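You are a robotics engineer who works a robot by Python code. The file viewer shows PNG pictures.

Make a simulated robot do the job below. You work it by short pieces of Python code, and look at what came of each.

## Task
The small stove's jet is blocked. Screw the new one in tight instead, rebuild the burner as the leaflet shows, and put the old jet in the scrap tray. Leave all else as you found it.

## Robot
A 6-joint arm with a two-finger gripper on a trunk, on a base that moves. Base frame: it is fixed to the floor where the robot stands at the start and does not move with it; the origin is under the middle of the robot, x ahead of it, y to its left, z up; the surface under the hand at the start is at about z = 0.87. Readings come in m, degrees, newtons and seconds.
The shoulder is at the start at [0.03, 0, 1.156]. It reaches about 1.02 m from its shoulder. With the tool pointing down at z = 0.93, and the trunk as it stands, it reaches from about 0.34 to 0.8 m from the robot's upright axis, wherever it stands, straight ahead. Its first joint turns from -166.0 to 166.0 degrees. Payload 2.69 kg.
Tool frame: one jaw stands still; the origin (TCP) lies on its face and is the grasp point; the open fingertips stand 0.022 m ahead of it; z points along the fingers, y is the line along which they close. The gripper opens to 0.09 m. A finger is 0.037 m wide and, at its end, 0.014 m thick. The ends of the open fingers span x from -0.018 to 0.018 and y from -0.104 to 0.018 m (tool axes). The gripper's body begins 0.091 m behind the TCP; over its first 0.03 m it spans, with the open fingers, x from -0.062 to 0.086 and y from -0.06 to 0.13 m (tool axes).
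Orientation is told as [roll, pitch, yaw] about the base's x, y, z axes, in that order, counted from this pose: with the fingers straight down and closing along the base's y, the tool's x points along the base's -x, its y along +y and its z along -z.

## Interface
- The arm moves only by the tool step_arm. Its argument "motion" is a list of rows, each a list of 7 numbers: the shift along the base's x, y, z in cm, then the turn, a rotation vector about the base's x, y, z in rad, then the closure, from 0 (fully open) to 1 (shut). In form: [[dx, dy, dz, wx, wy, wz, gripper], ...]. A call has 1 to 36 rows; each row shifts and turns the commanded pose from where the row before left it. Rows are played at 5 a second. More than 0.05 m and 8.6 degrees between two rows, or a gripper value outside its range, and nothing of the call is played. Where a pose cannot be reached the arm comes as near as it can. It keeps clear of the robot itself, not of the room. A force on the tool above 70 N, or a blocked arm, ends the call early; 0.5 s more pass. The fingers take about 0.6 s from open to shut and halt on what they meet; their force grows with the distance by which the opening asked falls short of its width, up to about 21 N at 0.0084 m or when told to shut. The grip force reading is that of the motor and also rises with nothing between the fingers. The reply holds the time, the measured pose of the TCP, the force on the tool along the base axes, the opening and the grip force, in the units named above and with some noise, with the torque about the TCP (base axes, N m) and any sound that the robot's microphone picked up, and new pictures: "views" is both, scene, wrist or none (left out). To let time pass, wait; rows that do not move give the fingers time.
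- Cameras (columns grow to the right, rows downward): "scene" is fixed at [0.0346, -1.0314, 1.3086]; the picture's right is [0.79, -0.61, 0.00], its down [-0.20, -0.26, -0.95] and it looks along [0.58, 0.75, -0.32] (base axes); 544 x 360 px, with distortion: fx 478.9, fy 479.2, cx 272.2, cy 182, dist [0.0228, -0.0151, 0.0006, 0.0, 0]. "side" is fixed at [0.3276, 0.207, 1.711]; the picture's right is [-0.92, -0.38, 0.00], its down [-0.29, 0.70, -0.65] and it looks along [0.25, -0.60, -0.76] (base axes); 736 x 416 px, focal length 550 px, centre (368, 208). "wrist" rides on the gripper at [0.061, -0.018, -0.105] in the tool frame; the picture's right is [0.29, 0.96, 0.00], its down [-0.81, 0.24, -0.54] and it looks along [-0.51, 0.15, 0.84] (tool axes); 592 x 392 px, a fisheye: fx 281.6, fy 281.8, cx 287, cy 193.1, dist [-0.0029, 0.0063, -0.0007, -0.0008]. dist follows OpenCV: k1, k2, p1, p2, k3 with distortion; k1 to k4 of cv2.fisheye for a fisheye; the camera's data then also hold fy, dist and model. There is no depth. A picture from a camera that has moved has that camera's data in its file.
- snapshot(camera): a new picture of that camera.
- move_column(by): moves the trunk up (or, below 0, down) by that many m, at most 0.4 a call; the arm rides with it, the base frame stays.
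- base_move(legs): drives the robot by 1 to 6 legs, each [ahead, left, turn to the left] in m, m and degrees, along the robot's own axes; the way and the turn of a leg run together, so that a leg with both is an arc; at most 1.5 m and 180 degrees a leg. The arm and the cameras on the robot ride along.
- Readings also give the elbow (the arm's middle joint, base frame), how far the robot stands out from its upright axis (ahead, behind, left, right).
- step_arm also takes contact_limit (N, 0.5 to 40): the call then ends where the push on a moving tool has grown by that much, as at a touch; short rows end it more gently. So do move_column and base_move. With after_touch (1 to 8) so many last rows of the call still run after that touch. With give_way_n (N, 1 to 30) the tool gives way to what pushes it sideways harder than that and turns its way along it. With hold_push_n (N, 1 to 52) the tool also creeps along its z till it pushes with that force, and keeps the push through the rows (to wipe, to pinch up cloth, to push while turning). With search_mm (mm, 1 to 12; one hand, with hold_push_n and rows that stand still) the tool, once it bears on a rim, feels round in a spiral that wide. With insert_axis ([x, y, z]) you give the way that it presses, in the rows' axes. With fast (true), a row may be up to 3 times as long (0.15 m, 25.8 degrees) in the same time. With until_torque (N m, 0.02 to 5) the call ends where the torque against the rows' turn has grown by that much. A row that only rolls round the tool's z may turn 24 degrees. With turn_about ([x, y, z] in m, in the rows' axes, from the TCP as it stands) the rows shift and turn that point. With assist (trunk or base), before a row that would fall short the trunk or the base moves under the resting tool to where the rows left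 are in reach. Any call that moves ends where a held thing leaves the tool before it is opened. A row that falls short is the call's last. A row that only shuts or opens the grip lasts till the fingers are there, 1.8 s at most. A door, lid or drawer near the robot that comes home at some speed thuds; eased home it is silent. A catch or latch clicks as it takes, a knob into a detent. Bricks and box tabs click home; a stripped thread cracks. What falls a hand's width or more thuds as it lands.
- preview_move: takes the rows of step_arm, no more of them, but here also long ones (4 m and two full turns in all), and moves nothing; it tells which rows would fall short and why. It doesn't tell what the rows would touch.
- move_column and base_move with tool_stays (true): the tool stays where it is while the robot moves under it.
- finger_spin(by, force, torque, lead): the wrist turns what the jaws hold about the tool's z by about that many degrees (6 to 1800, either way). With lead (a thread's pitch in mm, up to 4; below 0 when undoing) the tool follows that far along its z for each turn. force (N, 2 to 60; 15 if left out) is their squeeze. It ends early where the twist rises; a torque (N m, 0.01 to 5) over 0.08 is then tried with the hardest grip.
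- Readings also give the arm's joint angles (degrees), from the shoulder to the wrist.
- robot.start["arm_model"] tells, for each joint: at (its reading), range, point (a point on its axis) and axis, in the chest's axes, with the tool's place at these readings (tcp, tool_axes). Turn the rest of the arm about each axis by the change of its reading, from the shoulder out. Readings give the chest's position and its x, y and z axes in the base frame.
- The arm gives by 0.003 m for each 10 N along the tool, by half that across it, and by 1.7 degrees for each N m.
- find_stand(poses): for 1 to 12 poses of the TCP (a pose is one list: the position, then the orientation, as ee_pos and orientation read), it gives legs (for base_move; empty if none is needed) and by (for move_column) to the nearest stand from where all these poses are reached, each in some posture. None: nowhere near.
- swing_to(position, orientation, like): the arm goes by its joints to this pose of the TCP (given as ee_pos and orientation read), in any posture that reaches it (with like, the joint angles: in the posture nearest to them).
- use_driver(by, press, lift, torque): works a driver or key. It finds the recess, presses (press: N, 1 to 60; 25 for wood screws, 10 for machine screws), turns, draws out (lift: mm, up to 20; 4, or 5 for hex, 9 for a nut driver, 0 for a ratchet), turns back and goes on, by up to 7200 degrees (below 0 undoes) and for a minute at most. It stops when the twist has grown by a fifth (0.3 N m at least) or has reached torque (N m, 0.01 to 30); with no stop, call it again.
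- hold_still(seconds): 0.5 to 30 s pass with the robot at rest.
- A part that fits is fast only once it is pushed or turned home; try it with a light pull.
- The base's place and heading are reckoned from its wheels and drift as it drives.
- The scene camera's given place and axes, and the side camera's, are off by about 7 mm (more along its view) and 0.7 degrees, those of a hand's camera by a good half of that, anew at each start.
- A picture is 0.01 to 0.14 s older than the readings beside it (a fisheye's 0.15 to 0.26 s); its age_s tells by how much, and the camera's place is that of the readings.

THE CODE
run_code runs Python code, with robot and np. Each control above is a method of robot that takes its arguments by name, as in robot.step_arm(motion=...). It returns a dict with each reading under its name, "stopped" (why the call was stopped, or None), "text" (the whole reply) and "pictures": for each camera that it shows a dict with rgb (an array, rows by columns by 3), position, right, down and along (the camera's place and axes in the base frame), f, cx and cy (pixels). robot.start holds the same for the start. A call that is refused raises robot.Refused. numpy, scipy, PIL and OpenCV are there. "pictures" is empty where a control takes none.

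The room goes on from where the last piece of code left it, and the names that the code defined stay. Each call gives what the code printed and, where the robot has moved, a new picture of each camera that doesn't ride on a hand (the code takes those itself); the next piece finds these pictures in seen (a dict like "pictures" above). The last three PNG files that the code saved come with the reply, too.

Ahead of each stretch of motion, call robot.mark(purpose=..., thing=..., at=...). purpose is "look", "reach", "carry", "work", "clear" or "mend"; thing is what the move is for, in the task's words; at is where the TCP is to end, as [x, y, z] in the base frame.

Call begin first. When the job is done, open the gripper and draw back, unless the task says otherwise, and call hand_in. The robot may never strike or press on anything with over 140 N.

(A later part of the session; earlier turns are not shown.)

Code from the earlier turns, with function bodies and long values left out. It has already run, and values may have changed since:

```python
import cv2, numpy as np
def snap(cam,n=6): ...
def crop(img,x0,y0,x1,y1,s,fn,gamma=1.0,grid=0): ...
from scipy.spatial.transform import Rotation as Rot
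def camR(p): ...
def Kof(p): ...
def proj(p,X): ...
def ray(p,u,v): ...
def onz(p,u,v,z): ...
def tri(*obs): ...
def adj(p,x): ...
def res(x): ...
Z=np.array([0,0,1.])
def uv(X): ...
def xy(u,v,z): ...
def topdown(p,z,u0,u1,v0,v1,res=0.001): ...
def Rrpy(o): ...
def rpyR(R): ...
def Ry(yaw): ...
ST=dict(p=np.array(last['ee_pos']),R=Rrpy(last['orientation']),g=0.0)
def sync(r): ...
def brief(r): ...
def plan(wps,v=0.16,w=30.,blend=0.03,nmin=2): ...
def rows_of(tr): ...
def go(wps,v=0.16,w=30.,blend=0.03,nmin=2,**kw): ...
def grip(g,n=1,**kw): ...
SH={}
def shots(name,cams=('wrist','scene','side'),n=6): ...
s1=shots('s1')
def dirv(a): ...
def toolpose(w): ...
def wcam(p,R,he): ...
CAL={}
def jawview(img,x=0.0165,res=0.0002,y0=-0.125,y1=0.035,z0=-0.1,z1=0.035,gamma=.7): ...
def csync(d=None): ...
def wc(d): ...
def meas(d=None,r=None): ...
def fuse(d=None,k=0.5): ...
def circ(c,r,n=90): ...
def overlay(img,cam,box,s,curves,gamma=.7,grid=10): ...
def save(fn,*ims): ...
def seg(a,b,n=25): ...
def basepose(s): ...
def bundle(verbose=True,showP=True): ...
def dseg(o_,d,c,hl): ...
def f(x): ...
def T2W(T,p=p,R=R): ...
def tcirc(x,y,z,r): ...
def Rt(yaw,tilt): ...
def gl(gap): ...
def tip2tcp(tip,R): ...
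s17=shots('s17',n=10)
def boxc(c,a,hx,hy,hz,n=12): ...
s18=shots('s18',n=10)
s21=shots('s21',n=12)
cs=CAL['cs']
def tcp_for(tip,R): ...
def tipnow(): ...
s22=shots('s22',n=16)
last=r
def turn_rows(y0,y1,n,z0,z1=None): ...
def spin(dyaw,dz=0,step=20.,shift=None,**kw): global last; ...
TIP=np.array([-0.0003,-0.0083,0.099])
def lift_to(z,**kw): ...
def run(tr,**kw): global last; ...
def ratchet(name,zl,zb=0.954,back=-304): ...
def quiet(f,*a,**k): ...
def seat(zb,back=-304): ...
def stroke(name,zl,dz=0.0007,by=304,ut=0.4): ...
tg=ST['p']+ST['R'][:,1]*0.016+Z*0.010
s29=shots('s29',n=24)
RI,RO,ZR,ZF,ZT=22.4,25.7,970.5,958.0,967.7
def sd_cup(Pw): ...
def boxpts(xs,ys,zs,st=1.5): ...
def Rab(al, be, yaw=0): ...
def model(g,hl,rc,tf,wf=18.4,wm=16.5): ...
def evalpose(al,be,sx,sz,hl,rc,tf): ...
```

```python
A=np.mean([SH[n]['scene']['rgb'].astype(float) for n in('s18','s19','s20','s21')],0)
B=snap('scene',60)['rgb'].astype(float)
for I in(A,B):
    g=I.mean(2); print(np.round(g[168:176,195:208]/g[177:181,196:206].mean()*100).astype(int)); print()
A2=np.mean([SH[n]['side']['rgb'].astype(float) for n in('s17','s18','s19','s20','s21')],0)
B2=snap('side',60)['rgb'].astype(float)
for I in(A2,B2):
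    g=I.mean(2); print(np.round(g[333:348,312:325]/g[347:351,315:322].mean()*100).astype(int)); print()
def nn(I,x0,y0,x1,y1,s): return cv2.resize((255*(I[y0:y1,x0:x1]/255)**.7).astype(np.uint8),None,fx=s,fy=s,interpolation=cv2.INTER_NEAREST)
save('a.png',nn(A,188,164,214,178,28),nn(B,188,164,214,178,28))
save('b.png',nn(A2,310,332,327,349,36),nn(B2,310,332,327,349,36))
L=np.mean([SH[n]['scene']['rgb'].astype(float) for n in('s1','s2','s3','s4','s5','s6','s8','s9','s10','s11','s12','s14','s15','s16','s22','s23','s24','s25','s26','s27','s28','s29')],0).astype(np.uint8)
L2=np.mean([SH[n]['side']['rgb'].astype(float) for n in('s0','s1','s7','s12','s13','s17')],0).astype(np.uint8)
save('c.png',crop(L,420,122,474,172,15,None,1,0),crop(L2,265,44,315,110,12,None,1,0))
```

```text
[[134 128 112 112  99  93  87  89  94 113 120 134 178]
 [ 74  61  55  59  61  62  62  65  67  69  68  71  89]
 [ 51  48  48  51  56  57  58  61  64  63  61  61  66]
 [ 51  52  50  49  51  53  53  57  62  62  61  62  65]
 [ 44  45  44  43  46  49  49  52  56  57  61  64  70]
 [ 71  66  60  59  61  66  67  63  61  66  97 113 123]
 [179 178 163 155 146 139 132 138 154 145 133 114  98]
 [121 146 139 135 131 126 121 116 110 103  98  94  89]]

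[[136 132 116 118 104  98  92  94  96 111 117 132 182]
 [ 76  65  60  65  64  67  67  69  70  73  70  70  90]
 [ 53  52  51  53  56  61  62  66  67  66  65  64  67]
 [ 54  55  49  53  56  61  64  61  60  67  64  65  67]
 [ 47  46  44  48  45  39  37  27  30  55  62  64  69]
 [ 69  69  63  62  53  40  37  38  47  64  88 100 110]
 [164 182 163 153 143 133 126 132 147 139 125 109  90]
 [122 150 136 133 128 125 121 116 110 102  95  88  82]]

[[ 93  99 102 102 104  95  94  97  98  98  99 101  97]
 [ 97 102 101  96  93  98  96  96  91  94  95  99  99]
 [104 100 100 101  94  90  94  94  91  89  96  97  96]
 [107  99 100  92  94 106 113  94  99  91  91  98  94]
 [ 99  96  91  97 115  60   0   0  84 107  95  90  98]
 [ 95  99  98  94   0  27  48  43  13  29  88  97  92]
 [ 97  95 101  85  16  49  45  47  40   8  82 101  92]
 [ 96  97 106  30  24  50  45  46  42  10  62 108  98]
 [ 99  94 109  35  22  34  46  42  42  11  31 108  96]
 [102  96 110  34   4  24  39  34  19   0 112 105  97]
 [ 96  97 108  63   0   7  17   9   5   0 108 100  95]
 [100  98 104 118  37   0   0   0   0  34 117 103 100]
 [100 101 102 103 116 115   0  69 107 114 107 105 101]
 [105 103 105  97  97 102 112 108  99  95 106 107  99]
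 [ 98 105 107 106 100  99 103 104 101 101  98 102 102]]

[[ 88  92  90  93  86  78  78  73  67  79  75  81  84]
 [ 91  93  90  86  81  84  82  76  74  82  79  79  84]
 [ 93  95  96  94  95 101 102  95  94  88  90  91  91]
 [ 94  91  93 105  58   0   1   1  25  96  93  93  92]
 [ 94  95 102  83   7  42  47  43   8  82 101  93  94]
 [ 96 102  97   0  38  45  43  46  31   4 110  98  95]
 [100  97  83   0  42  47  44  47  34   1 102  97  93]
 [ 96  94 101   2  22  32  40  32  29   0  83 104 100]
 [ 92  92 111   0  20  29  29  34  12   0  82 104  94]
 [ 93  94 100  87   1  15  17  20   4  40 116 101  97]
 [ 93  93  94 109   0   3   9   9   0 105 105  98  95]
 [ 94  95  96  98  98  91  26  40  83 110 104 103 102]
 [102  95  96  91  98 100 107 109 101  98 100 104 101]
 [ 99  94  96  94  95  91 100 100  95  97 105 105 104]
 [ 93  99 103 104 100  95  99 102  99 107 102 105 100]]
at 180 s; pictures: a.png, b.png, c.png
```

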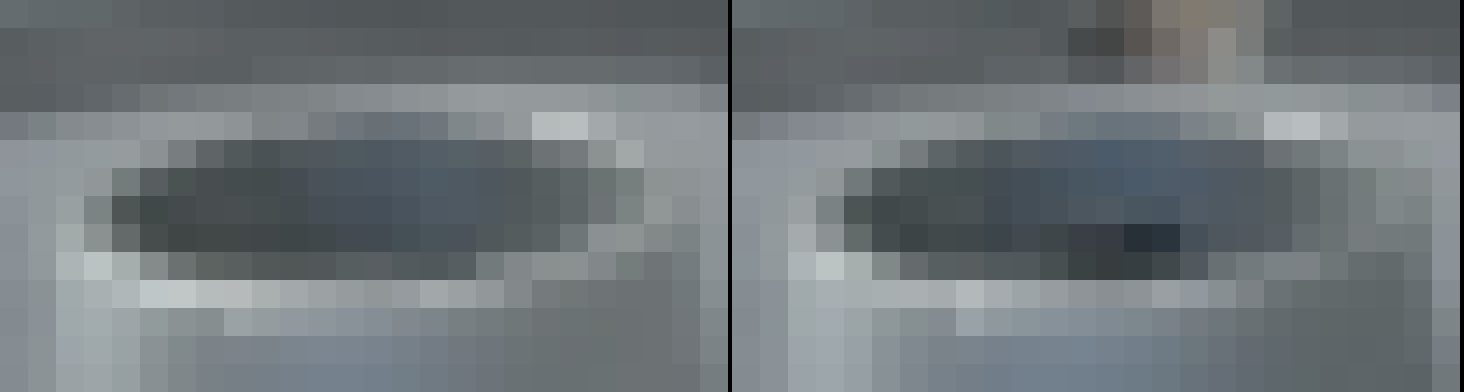

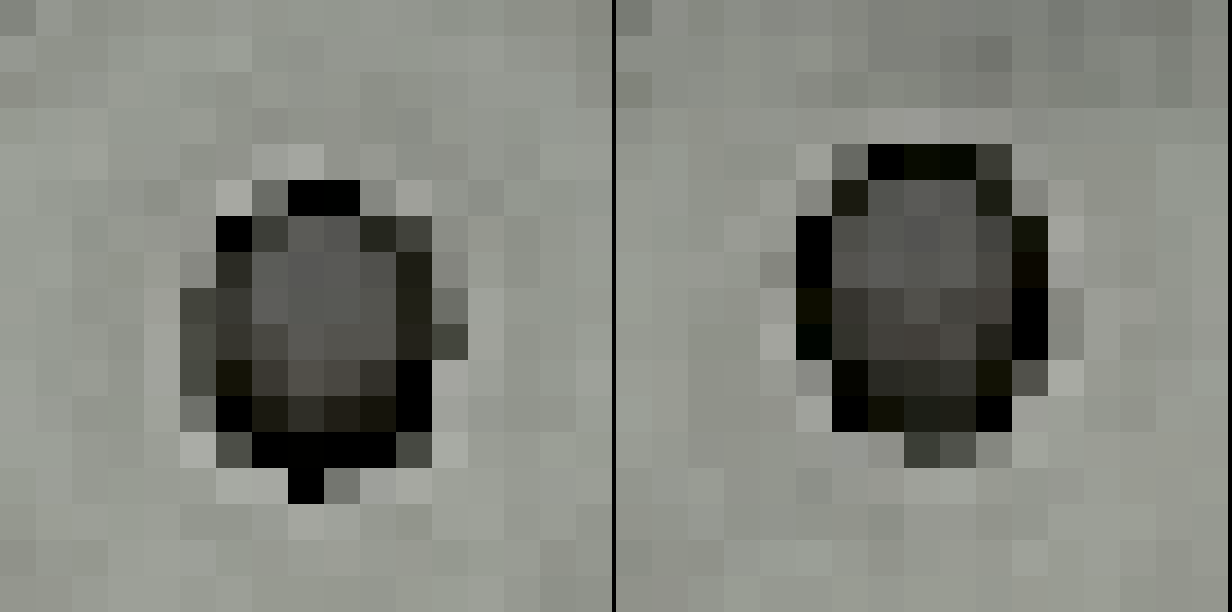

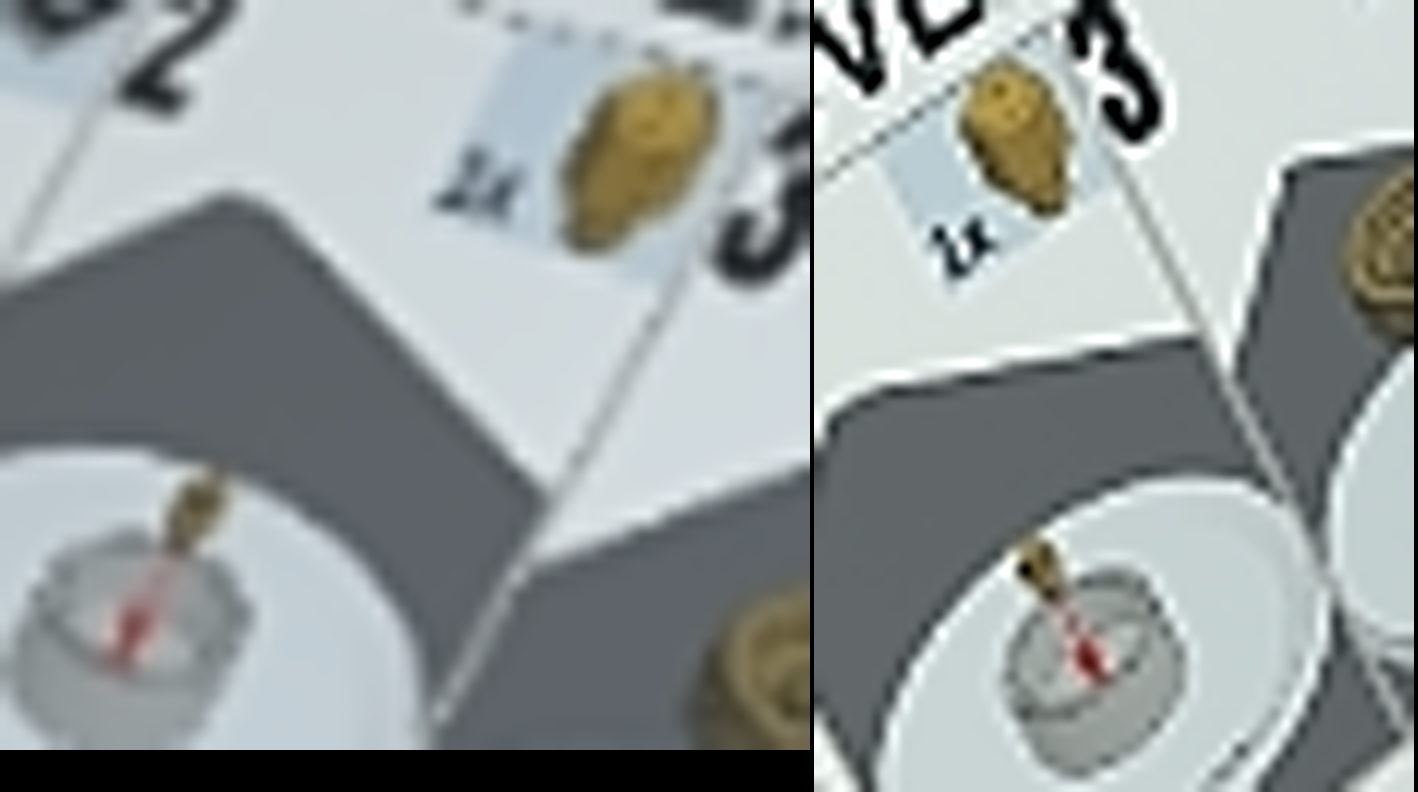

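```python
Pp=CAL['P']; O=Pp['lBL']; ex=Pp['lBR']-O; ex/=np.linalg.norm(ex); ey=Pp['lTL']-O; ey-=ex*(ey@ex); ey/=np.linalg.norm(ey)
def leaf(img,cam,a0,a1,b0,b1,res):
    A_,B_=np.meshgrid(np.arange(a0,a1,res),np.arange(b1,b0,-res))
    m=proj(cam,O+A_.reshape(-1,1)*ex+B_.reshape(-1,1)*ey).reshape(*A_.shape,2).astype(np.float32)
    return cv2.remap(img,m[...,0],m[...,1],cv2.INTER_CUBIC)
save('a.png',leaf(L2,cs['side'],0,.42,0,.3,.0003))
save('b.png',leaf(L,cs['scene'],.165,.215,.205,.26,.0001),leaf(L2,cs['side'],.165,.215,.205,.26,.0001),leaf(s18['wrist']['rgb'],cs['s18'],.165,.215,.205,.26,.0001))
save('c.png',crop(s18['wrist']['rgb'],0,0,592,392,2,None,1,0))
```

```text
at 180 s; pictures: a.png, b.png, c.png
```

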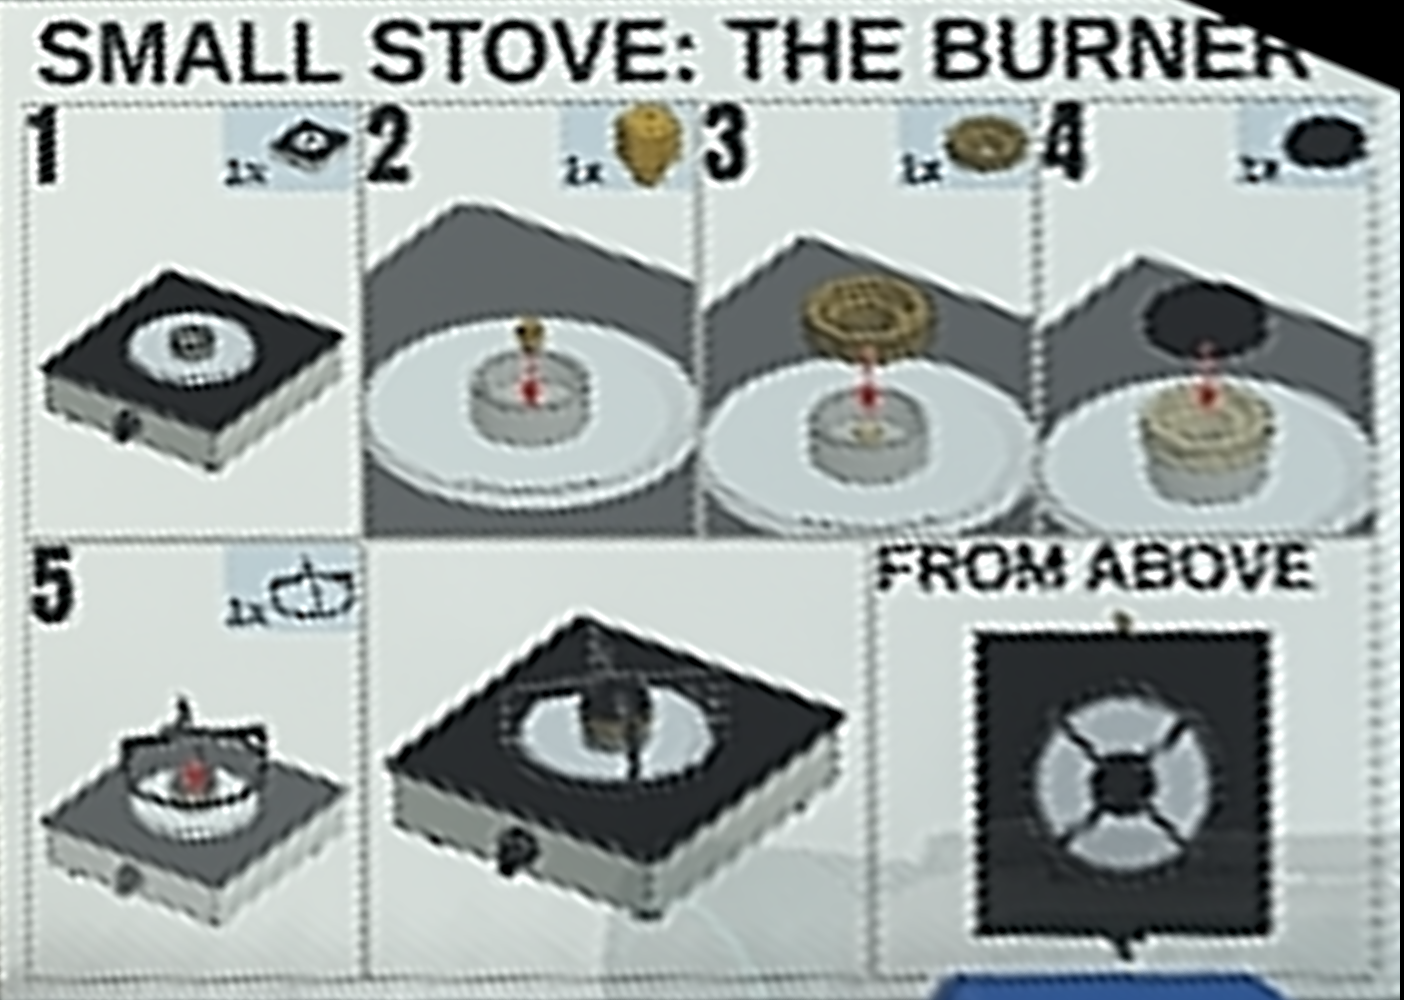

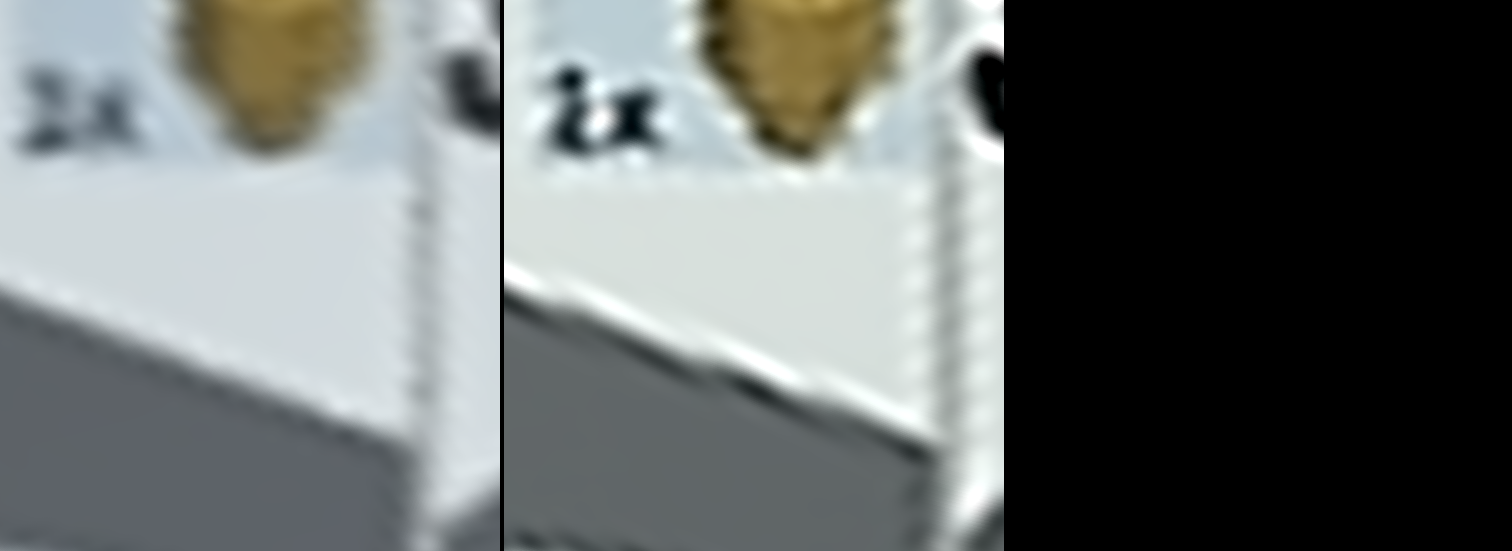

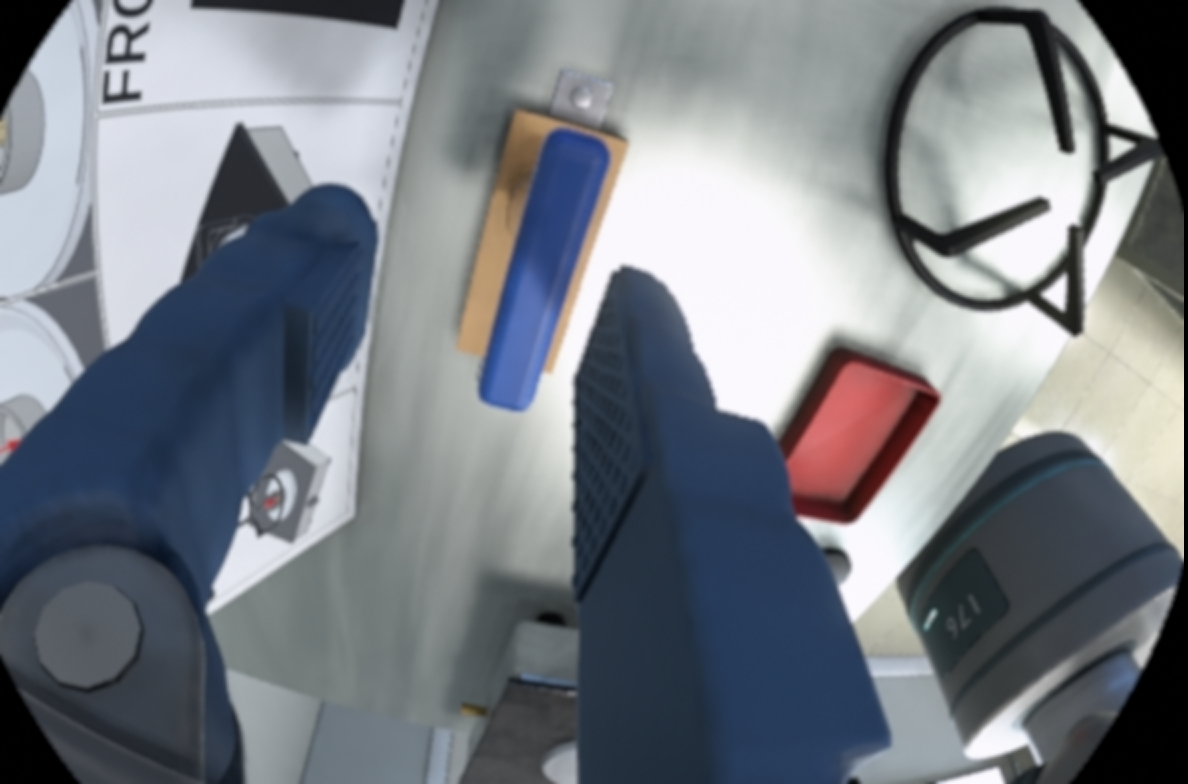

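```python
def lg(a,res=.00005):
    a=a.copy()
    for k in range(0,a.shape[0],100): a[k,::6]=(255,0,0)
    for k in range(0,a.shape[1],100): a[::6,k]=(255,0,0)
    return a
save('b.png',lg(leaf(L,cs['scene'],.176,.211,.238,.275,.00005)),lg(leaf(L2,cs['side'],.176,.211,.238,.275,.00005)))
save('a.png',leaf(s21['wrist']['rgb'],wcam(*s21['pose'],CAL['he']),.1,.32,.13,.29,.0003),leaf(s1['wrist']['rgb'],cs['s1'],.1,.32,.13,.29,.0003))
```

```text
at 180 s; pictures: b.png, a.png
```

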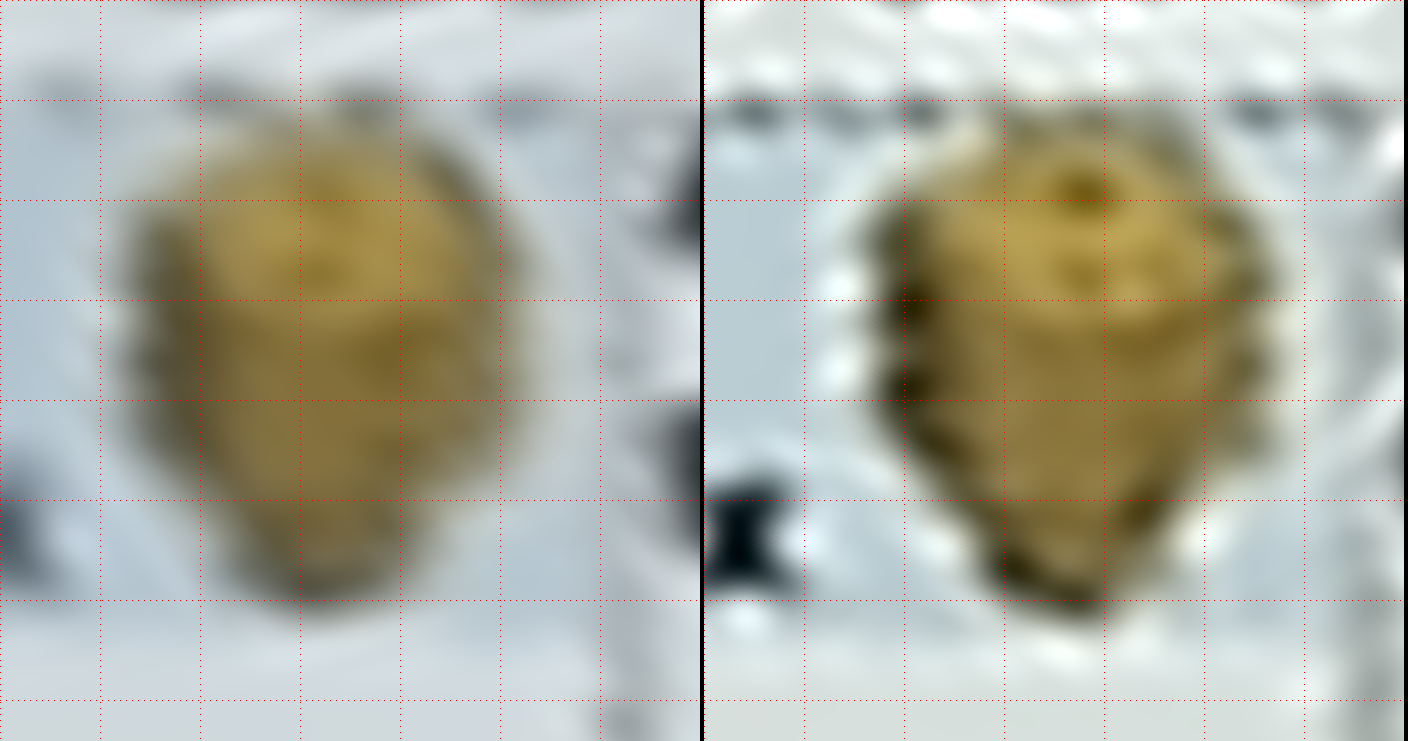

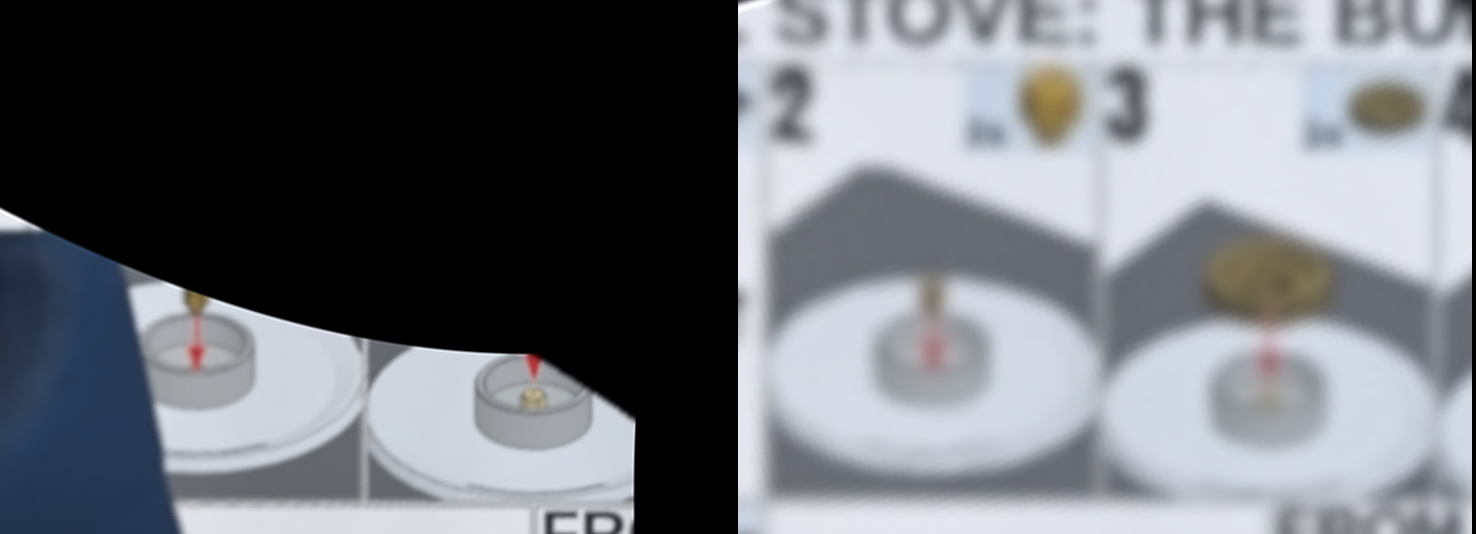

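```python
JX=np.array([0.5347,-0.1195,0.0])
robot.mark(purpose='work',thing='old jet, unscrew with the socket driver',at=list(tcp_for(JX+Z*0.957,Ry(168))))
def seat(zb,back=-304,zh=None,lim=4):
    t=tipnow(); sh=JX+Z*(t[2] if zh is None else zh)-t
    spin(back,step=23,shift=sh,fast=True); fuse(None,0.35)
    R=Ry(rpyR(ST['R'])[2])
    r=go([(tcp_for(JX+Z*zb,R),R,None)],v=0.022,contact_limit=lim)
    p,R=meas(); print('== seat',p+R@TIP); return (p+R@TIP)[2]
z=quiet(seat,0.954,zh=0.977); assert z<0.9635
T=np.array(last['wrist_torque']); ST['p']=ST['p']-np.array([-T[1],T[0],0])*10*0.0003
d=quiet(stroke,'k8',0.983)
save('a.png',crop(d['side']['rgb'],304,325,332,353,22,None,.7,10),crop(d['scene']['rgb'],187,152,215,180,22,None,.7,10))
g=d['scene']['rgb'].mean(2); print(np.round(g[166:176,195:208]/g[177:181,196:206].mean()*100).astype(int))
g=d['side']['rgb'].mean(2); print(np.round(g[336:348,312:325]/g[347:351,315:322].mean()*100).astype(int))
```

```text
t 183.6 pos [0.5391, -0.1247, 1.0762] ori [0.0, 0.2, -135.5] F [-1.0, 0.5, -0.8] T [0.0, -0.01, 0.05] gap 0.0173 gf 20.9 
t 185.7 pos [0.5387, -0.1242, 1.0575] ori [-0.1, -0.4, -135.8] F [-0.5, 0.3, 0.5] T [0.02, -0.03, -0.03] gap 0.0173 gf 21.0 STOP
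== seat [ 0.5329 -0.1199  0.9582]
t 189.6 pos [0.5322, -0.1269, 1.0569] ori [0.1, 0.0, 167.7] F [0.2, 1.3, -1.0] T [0.1, -0.03, 0.01] gap 0.0173 gf 21.1 
== end [ 0.534  -0.1201  0.9579]
t 191.0 pos [0.5343, -0.1258, 1.0811] ori [0.1, 0.0, 167.9] F [-0.3, -0.3, -1.0] T [0.0, -0.04, 0.01] gap 0.0173 gf 20.7 
[[ 70  70  81  96  67  54  52  53  63  79  86  87  86]
 [104 103 104 108 111 117 118 129 134 142 143 141 135]
 [135 124 101 101  95  92  84  87  94 116 121 120 123]
 [ 70  57  50  54  56  56  54  59  63  68  66  68  74]
 [ 44  44  45  45  48  49  50  55  59  58  56  59  65]
 [ 45  47  46  45  50  49  49  49  54  58  54  59  64]
 [ 39  42  39  42  50  39  30  24  27  45  53  60  66]
 [ 61  59  59  56  53  40  34  32  37  55  88 103 110]
 [152 153 159 148 138 128 120 115 119 122 123 108  93]
 [120 136 138 126 134 131 124 118 110 104  98  89  83]]
[[ 66  50  63  42  65  34  39  15  38  68  77  75  70]
 [ 59  49  50  40  34  32  19  35  28  46  79  75  77]
 [ 65  66  60  60  48  47  24  75  63   0  94  80  74]
 [ 72  75  89   7  43  54  52  31  15   6  49  87  82]
 [ 69  76  93   6   0  10  19  12  26   9  57  94  88]
 [ 76  81  91  60   7  29  22  26  17   1  54  96  92]
 [ 81  79  84 103   1  14  17  18   3  39 115  97  92]
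 [ 87  89  83  91  56   2   6   6   0 104 104  98  95]
 [ 93  92  91  96 105  88  30  40  84 111 103 103 100]
 [ 99  97  96  92  96 101 108 112 102  99 100 105 100]
 [ 96  97  97  94  94  92  98  97  96  98 105 106 100]
 [ 92 101 104 103 100  99 101 103 104 109 100 102 100]]
at 191 s; pictures: scene, side, a.png
```

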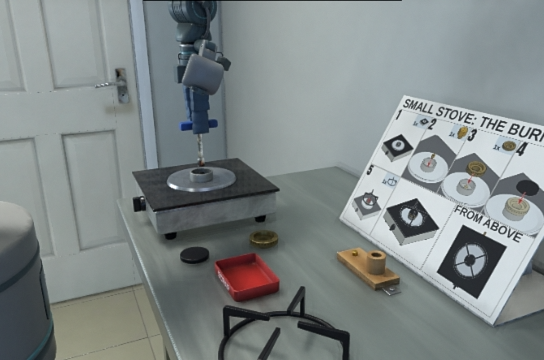

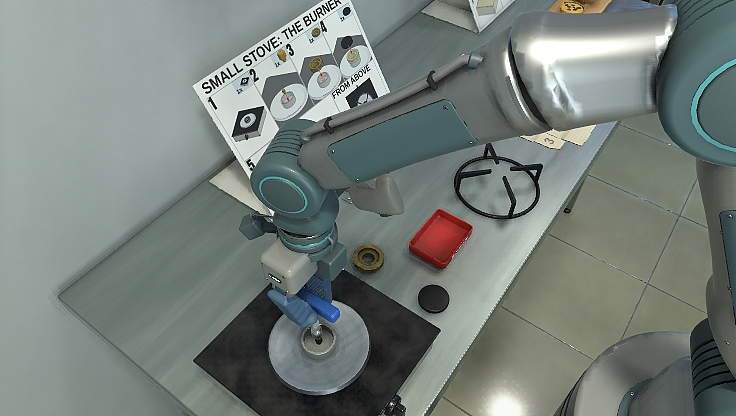

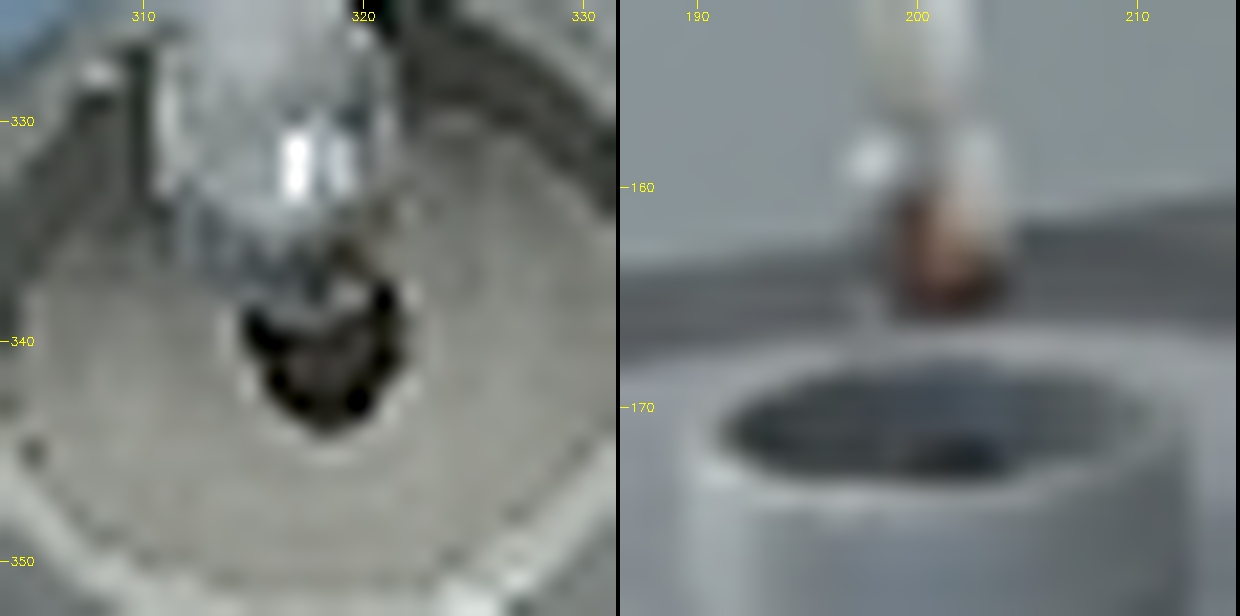

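```python
RI,ZR,ZF,ZT=22.4,970.5,957.3,967.4
def sd_cup(Pw):
    r=np.hypot(Pw[:,0],Pw[:,1]); z=Pw[:,2]
    dx=RI-r; dz=z-ZR
    wall=np.where((dx>0)&(dz>0),np.hypot(dx,dz),np.maximum(dx,dz))
    return np.minimum(wall,z-ZF)
def edges(xs,ys,zs,st=1.5):
    g=[np.linspace(a,b,max(2,int(abs(b-a)/st)+1)) for a,b in(xs,ys,zs)]
    G=np.stack(np.meshgrid(*g,indexing='ij'),-1); m=np.zeros(G.shape[:3],int); m[[0,-1]]+=1; m[:,[0,-1]]+=1; m[:,:,[0,-1]]+=1
    return G[m>=2]
def mk(M):
    rf,rm=M['rf'],M['rm']
    M['F']=edges((-M['wf']+rf,M['wf']-rf),(rf,M['tf']-rf),(-30,22-rf)); M['Pd']=edges((-15.5,15.5),(0,3),(-30,22))
    M['B']=edges((-M['wm']+rm,M['wm']-rm),(-M['rc']+rm,M['rc']-rm),(M['s0'],55)); return M
def evalpose(al,be,sx,sz,M,jo=(0,0),zt=None):
    zt=zt or ZT; rc,hl=M['rc'],M['hl']
    R=Rab(al,be); dzz=max(0,sz-zt); Sx=np.array([sx+jo[0],jo[1]-(4.5+np.sqrt(rc**2-dzz**2)),sz]); Q=np.array([jo[0],jo[1]+4.5,zt if al>=0 else zt-6])
    g=(Q-Sx)@R[:,1]-rc; yc=-(g+rc); zc=-86+np.sqrt(94.5**2-(46+yc)**2)
    c=np.array([0,yc,zc]); p=Sx-R@(c+[-hl,0,0]); q=R.T@(Q-p)
    d=np.array([0,-46-yc,-86-zc]); d/=np.linalg.norm(d); n=np.array([0,-d[2],d[1]]); b=M['B']
    mov=c+b[:,:1]*[1,0,0]+b[:,1:2]*n+b[:,2:]*d; cap=c+np.outer(np.linspace(-hl,hl,24),[1,0,0])
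    return min(sd_cup(M['F']@R.T+p).min()-M['rf'],sd_cup(M['Pd']@R.T+p).min()),sd_cup(mov@R.T+p).min()-M['rm'],sd_cup(cap@R.T+p).min()-rc,q,g,p
MODS={'sharp':mk(dict(hl=15.5,rc=7,tf=18,wf=18.4,wm=18.4,rf=0,rm=0,s0=0)),
      'mid':mk(dict(hl=15.5,rc=7,tf=16,wf=18.4,wm=16.5,rf=2,rm=2,s0=3)),
      'round':mk(dict(hl=14.5,rc=7.5,tf=17,wf=18.4,wm=16.5,rf=6,rm=4,s0=4))}
for nm_,M in MODS.items():
    print(nm_)
    for sz in(967,968.5,970,971.5):
        out=[]
        for al in range(0,56,5):
            for be in range(15,81,5):
                for sx in(-2.5,0,2.5):
                    a,b,c,q,g,p=evalpose(al,be,sx,sz,M)
                    if q[0]<-18.4 or q[2]>21: continue
                    out.append((min(a,b,c),al,be,sx,a,b,c,q[0],q[2],g))
        out.sort(reverse=True)
        for o_ in out[:2]: print('  sz',sz,np.round(o_,1))
```

```text
sharp
  sz 967 [ -3.3  30.   30.    2.5  -3.   -3.3  -2.4 -17.2  10.8   7.1]
  sz 967 [ -3.4  30.   35.    2.5  -2.4  -3.4  -1.6 -17.8  10.6   7.1]
  sz 968.5 [ -2.2  30.   30.    2.5  -2.2  -2.1  -1.1 -17.8  11.6   6.2]
  sz 968.5 [ -2.6  35.   25.    2.5  -2.   -2.6  -2.6 -17.5  12.5   5.4]
  sz 970 [ -1.5  30.   30.    2.5  -1.5  -1.3   0.4 -18.3  12.1   5.1]
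  sz 970 [ -2.1  35.   25.    2.5  -2.1  -1.7  -1.  -17.9  12.9   4.2]
  sz 971.5 [ -1.9  35.   25.    2.5  -1.9  -0.7   0.6 -18.2  13.    2.7]
  sz 971.5 [ -2.3  30.   25.    2.5  -2.3   0.2   1.  -17.8  12.6   3.7]
mid
  sz 967 [ -2.2  25.   35.    2.5  -2.2  -2.2  -0.9 -17.1   9.8   7.7]
  sz 967 [ -2.4  20.   45.    2.5  -2.4  -2.    1.1 -17.3   8.7   8.2]
  sz 968.5 [ -1.5  25.   35.    2.5  -1.5  -1.3   0.3 -17.9  10.7   7. ]
  sz 968.5 [ -1.6  30.   30.    2.5  -1.6  -1.6  -1.1 -17.8  11.6   6.2]
  sz 970 [ -1.2  30.   30.    2.5  -1.2  -0.7   0.4 -18.3  12.1   5.1]
  sz 970 [ -1.8  25.   30.    2.5  -1.8   0.2   0.9 -17.8  11.5   5.9]
  sz 971.5 [ -1.4  25.   30.    2.5  -1.4   1.7   2.5 -18.3  11.8   4.6]
  sz 971.5 [ -1.9  35.   25.    2.5  -1.9   0.1   0.6 -18.2  13.    2.7]
round
  sz 967 [ -2.2  15.   50.    2.5  -2.2  -2.2   1.3 -15.9   8.    8.5]
  sz 967 [ -2.4  10.   60.    2.5  -2.3  -2.4   2.1 -15.4   7.1   8.8]
  sz 968.5 [ -1.3  20.   40.    2.5  -1.3  -1.3   0.8 -16.9  10.    7.6]
  sz 968.5 [ -1.3  15.   55.    2.5  -1.3  -1.3   2.1 -17.4   8.6   8.1]
  sz 970 [ -0.4  20.   45.    2.5  -0.4  -0.1   2.3 -18.3  10.4   6.7]
  sz 970 [ -0.5  25.   35.    2.5   0.   -0.5   0.9 -17.7  11.6   5.9]
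  sz 971.5 [  0.2  25.   35.    2.5   0.2   1.    2.5 -18.3  12.    4.6]
  sz 971.5 [ -0.5  35.   30.    2.5  -0.5  -0.5   0.7 -18.4  13.2   2.7]
at 191 s; pictures: none, as the robot has not moved
```

```python
from scipy.optimize import differential_evolution
import time
for nm_,M in MODS.items():
    for dz in(-0.5,1.0):
        def f(x):
            al,be,sx,jx,jy=x; zt=968.6
            a,b,c,q,g,p=evalpose(al,be,sx,zt+dz,M,(jx,jy),zt)
            pen=max(0,-17.8-q[0])+max(0,q[2]-21)+max(0,np.hypot(jx,jy)-15)
            return -min(a,b,c)+3*pen
        o=differential_evolution(f,[(0,35),(10,80),(-2,2),(-15,15),(-15,15)],maxiter=40,popsize=12,seed=1,polish=False)
        print(nm_,dz,round(-o.fun,1),np.round(o.x,1),[np.round(v,1) for v in evalpose(*o.x[:3],968.6+dz,M,o.x[3:],968.6)[:5]])
```

```text
sharp -0.5 -2.3 [ 6.  50.   0.9  6.1 -1.8] [np.float64(-2.3), np.float64(-2.3), np.float64(0.4), array([-15.8,  -0. ,   5. ]), np.float64(9.0)]
sharp 1.0 -1.7 [ 0.4 60.1 -0.1  8.8 -1.4] [np.float64(-1.7), np.float64(-1.7), np.float64(-0.1), array([-16.5,   0. ,   4.1]), np.float64(8.9)]
mid -0.5 -1.1 [ 4.4 57.5  1.8  5.3 -0.7] [np.float64(-1.1), np.float64(-1.1), np.float64(1.3), array([-15.1,   0. ,   5.5]), np.float64(9.0)]
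mid 1.0 -0.2 [ 2.  61.2  1.5  6.2 -0.9] [np.float64(-0.2), np.float64(-0.2), np.float64(0.8), array([-16.1,   0. ,   5.7]), np.float64(8.9)]
round -0.5 -1.2 [10.  48.9 -1.8  8.8  0.7] [np.float64(-1.2), np.float64(-1.2), np.float64(1.6), array([-17.5,   0. ,   3.9]), np.float64(8.8)]
round 1.0 -0.3 [ 7.8 52.5 -0.1  6.9 -0.1] [np.float64(-0.3), np.float64(-0.3), np.float64(1.1), array([-17.1,  -0. ,   5.5]), np.float64(8.6)]
at 191 s; pictures: none, as the robot has not moved
```

```python
YS=-15.8; dS=dirv(YS+90); FL=0.9565
JX=np.array([0.5345,-0.1197,0.0])
TH=[0,10,20,30,32,40,50,60,70,75,80,85,90,93]
SM=[0,-0.5,-1.2,-2.0,8,13,14.5,15.3,15.8,16,16,15,14,12]
ZM=[958.8,959.0,959.9,961.0,961.6,962.2,963.0,963.8,965.2,967.7,972,986,1005,1020]
def scoop(th):
    R=Rt(YS,th); return tcp_for(JX+dS*np.interp(th,TH,SM)/1000+Z*np.interp(th,TH,ZM)/1000,R),R,1.0
TRAY=(Pp['tNL']+Pp['tFL']+Pp['tFR']+Pp['tNR'])/4*[1,1,0]; print(TRAY)
def pose(tip,d,th): R=Rt(d-90,th); return tcp_for(tip,R),R,1.0
tr=[(tcp_for(JX+Z*.977,Ry(y)),Ry(y),1.) for y in(110,50,YS)]+[scoop(t) for t in TH]
tr+=[pose([0.49,-0.28,1.03],50,93),pose(TRAY+Z*0.97,25,92),pose(TRAY+Z*0.93,20,87),pose(TRAY+Z*0.905,20,80),pose(TRAY+Z*0.895,20,60),pose(TRAY+Z*0.89,20,30)]
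print(robot.preview_move(motion=rows_of(tr))['text'])
tc=wcam(np.zeros(3),np.eye(3),CAL['he'])
save('a.png',jawview(s21['wrist']['rgb'],x=0.0165),jawview(s21['wrist']['rgb'],x=0.013))
save('b.png',crop(s22['scene']['rgb'],120,10,240,175,6,None,.7,10))
```

```text
[ 0.4364 -0.4332  0.    ]
every row is in reach
at 191 s; pictures: scene, side, a.png, b.png
```

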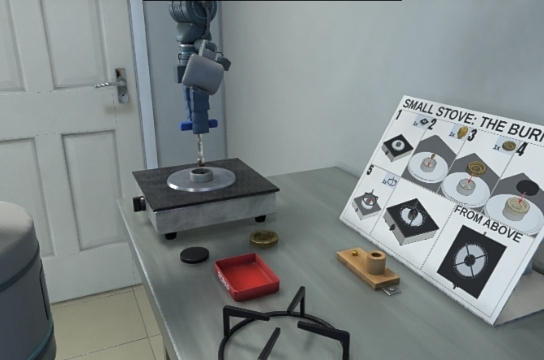

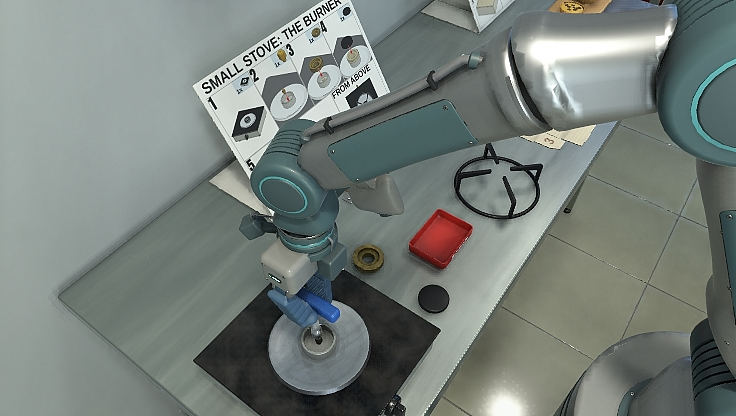

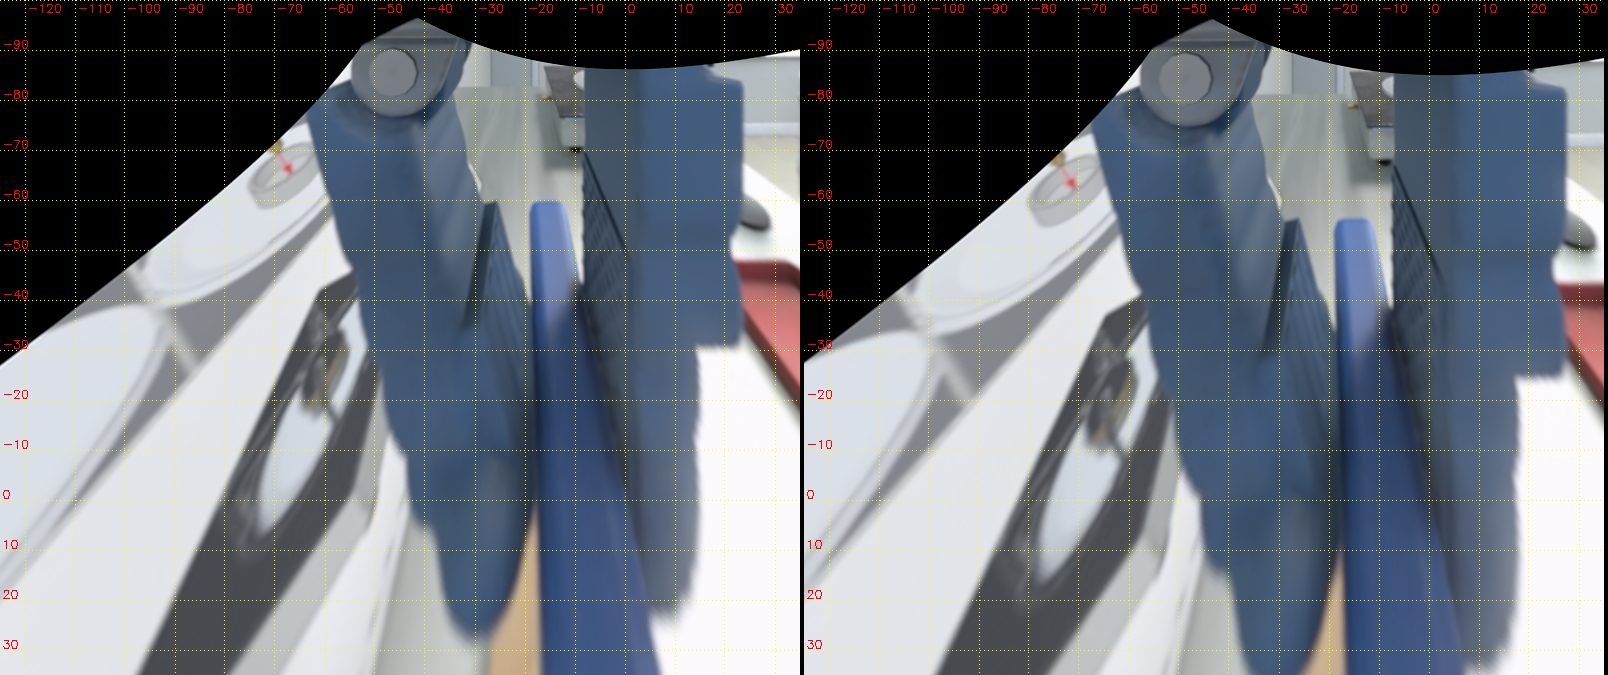

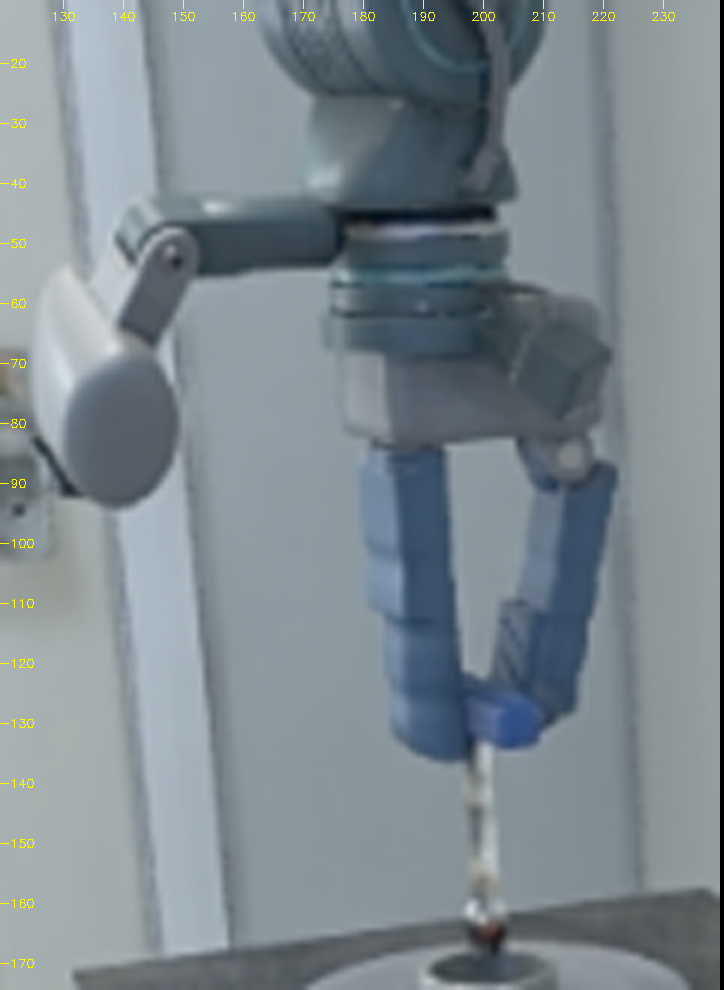

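```python
TH=[0,10,20,30,32,40,50,60,70,75,78,80,85,90,93]
SM=[0,-0.5,-1.2,-2.0,8,13,14.5,15.3,15.8,16,16,16,15,14,12]
ZM=[958.8,959.0,959.9,961.0,961.6,962.2,963.0,963.8,965.2,967.7,971,976,992,1010,1022]
robot.mark(purpose='reach',thing='old jet, with the socket',at=list(scoop(0)[0]))
z=quiet(seat,0.9575,back=YS-rpyR(ST['R'])[2],zh=0.976,lim=3); assert z<0.9615
fuse(None,0.4); print(tipnow())
robot.mark(purpose='work',thing='old jet, scoop it out of the cup with the socket',at=list(scoop(78)[0]))
r=run([scoop(t) for t in(0.3,1.5,4,7,10,13,16,19,22,25,28,30)],contact_limit=5)
s30=shots('s30',n=10); p,R=meas(s30); print('tip',p+R@TIP,'cmd',tipnow())
def sock(p,R):
    t=np.linspace(0,2*np.pi,20); c=np.stack([.007*np.cos(t),.007*np.sin(t),0*t],1)
    return [(TIP+c)@R.T+p,(TIP+c-[0,0,.016])@R.T+p,seg(TIP,TIP-[0,0,.08])@R.T+p]
def cupviews(d,p,R,fn='a.png'):
    save(fn,overlay(d['side']['rgb'],cs['side'],(296,312,342,360),15,[]),overlay(d['side']['rgb'],cs['side'],(296,312,342,360),15,sock(p,R)))
    save('b.png',overlay(d['scene']['rgb'],cs['scene'],(175,140,235,195),13,sock(p,R)))
cupviews(s30,p,R)
```

```text
t 193.2 pos [0.5374, -0.1111, 1.0734] ori [-0.1, 0.2, -16.0] F [-0.2, 0.3, -1.2] T [0.0, -0.03, 0.02] gap 0.0173 gf 20.7 
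t 195.3 pos [0.5372, -0.1101, 1.0569] ori [-0.2, -0.2, -16.3] F [1.1, -0.2, 0.4] T [-0.02, -0.09, 0.01] gap 0.0173 gf 21.6 STOP
== seat [ 0.5356 -0.1187  0.9578]
   meas [ 0.5375 -0.1102  1.0568] [ -0.2087  -0.1464 -16.1384] diff mm [ 0.9893  1.4444 -0.0275]
[ 0.5349 -0.1193  0.9578]
t 197.6 pos [0.5286, -0.1337, 1.0559] ori [15.6, -0.3, -16.2] F [0.1, -0.3, -1.9] T [-0.02, -0.02, 0.0] gap 0.0173 gf 20.9 J [3.6, 20.9, 0.0, 113.4, 22.1, 44.0, -3.6] stop stopped in row 8: the force on the tool changed by as much as was asked; the commanded pose now lies on the row's line, as far along as the tool got
   > joints allow a turn about the tool's z of: [170.0, -160.0]
   > stopped in row 8: the force on the tool changed by as much as was asked; the commanded pose now lies on the row's line, as far along as the tool got
   cmd [ 0.5221 -0.1623  1.0509] [ 30.    0.  -15.8] err mm [ 6.4539 28.5561  5.0135]
   stopped at [ 0.5301 -0.1345  1.0541]
tip [ 0.5338 -0.1164  0.9594] cmd [ 0.5419 -0.0938  0.9642]
at 198 s; pictures: scene, side, a.png, b.png
```

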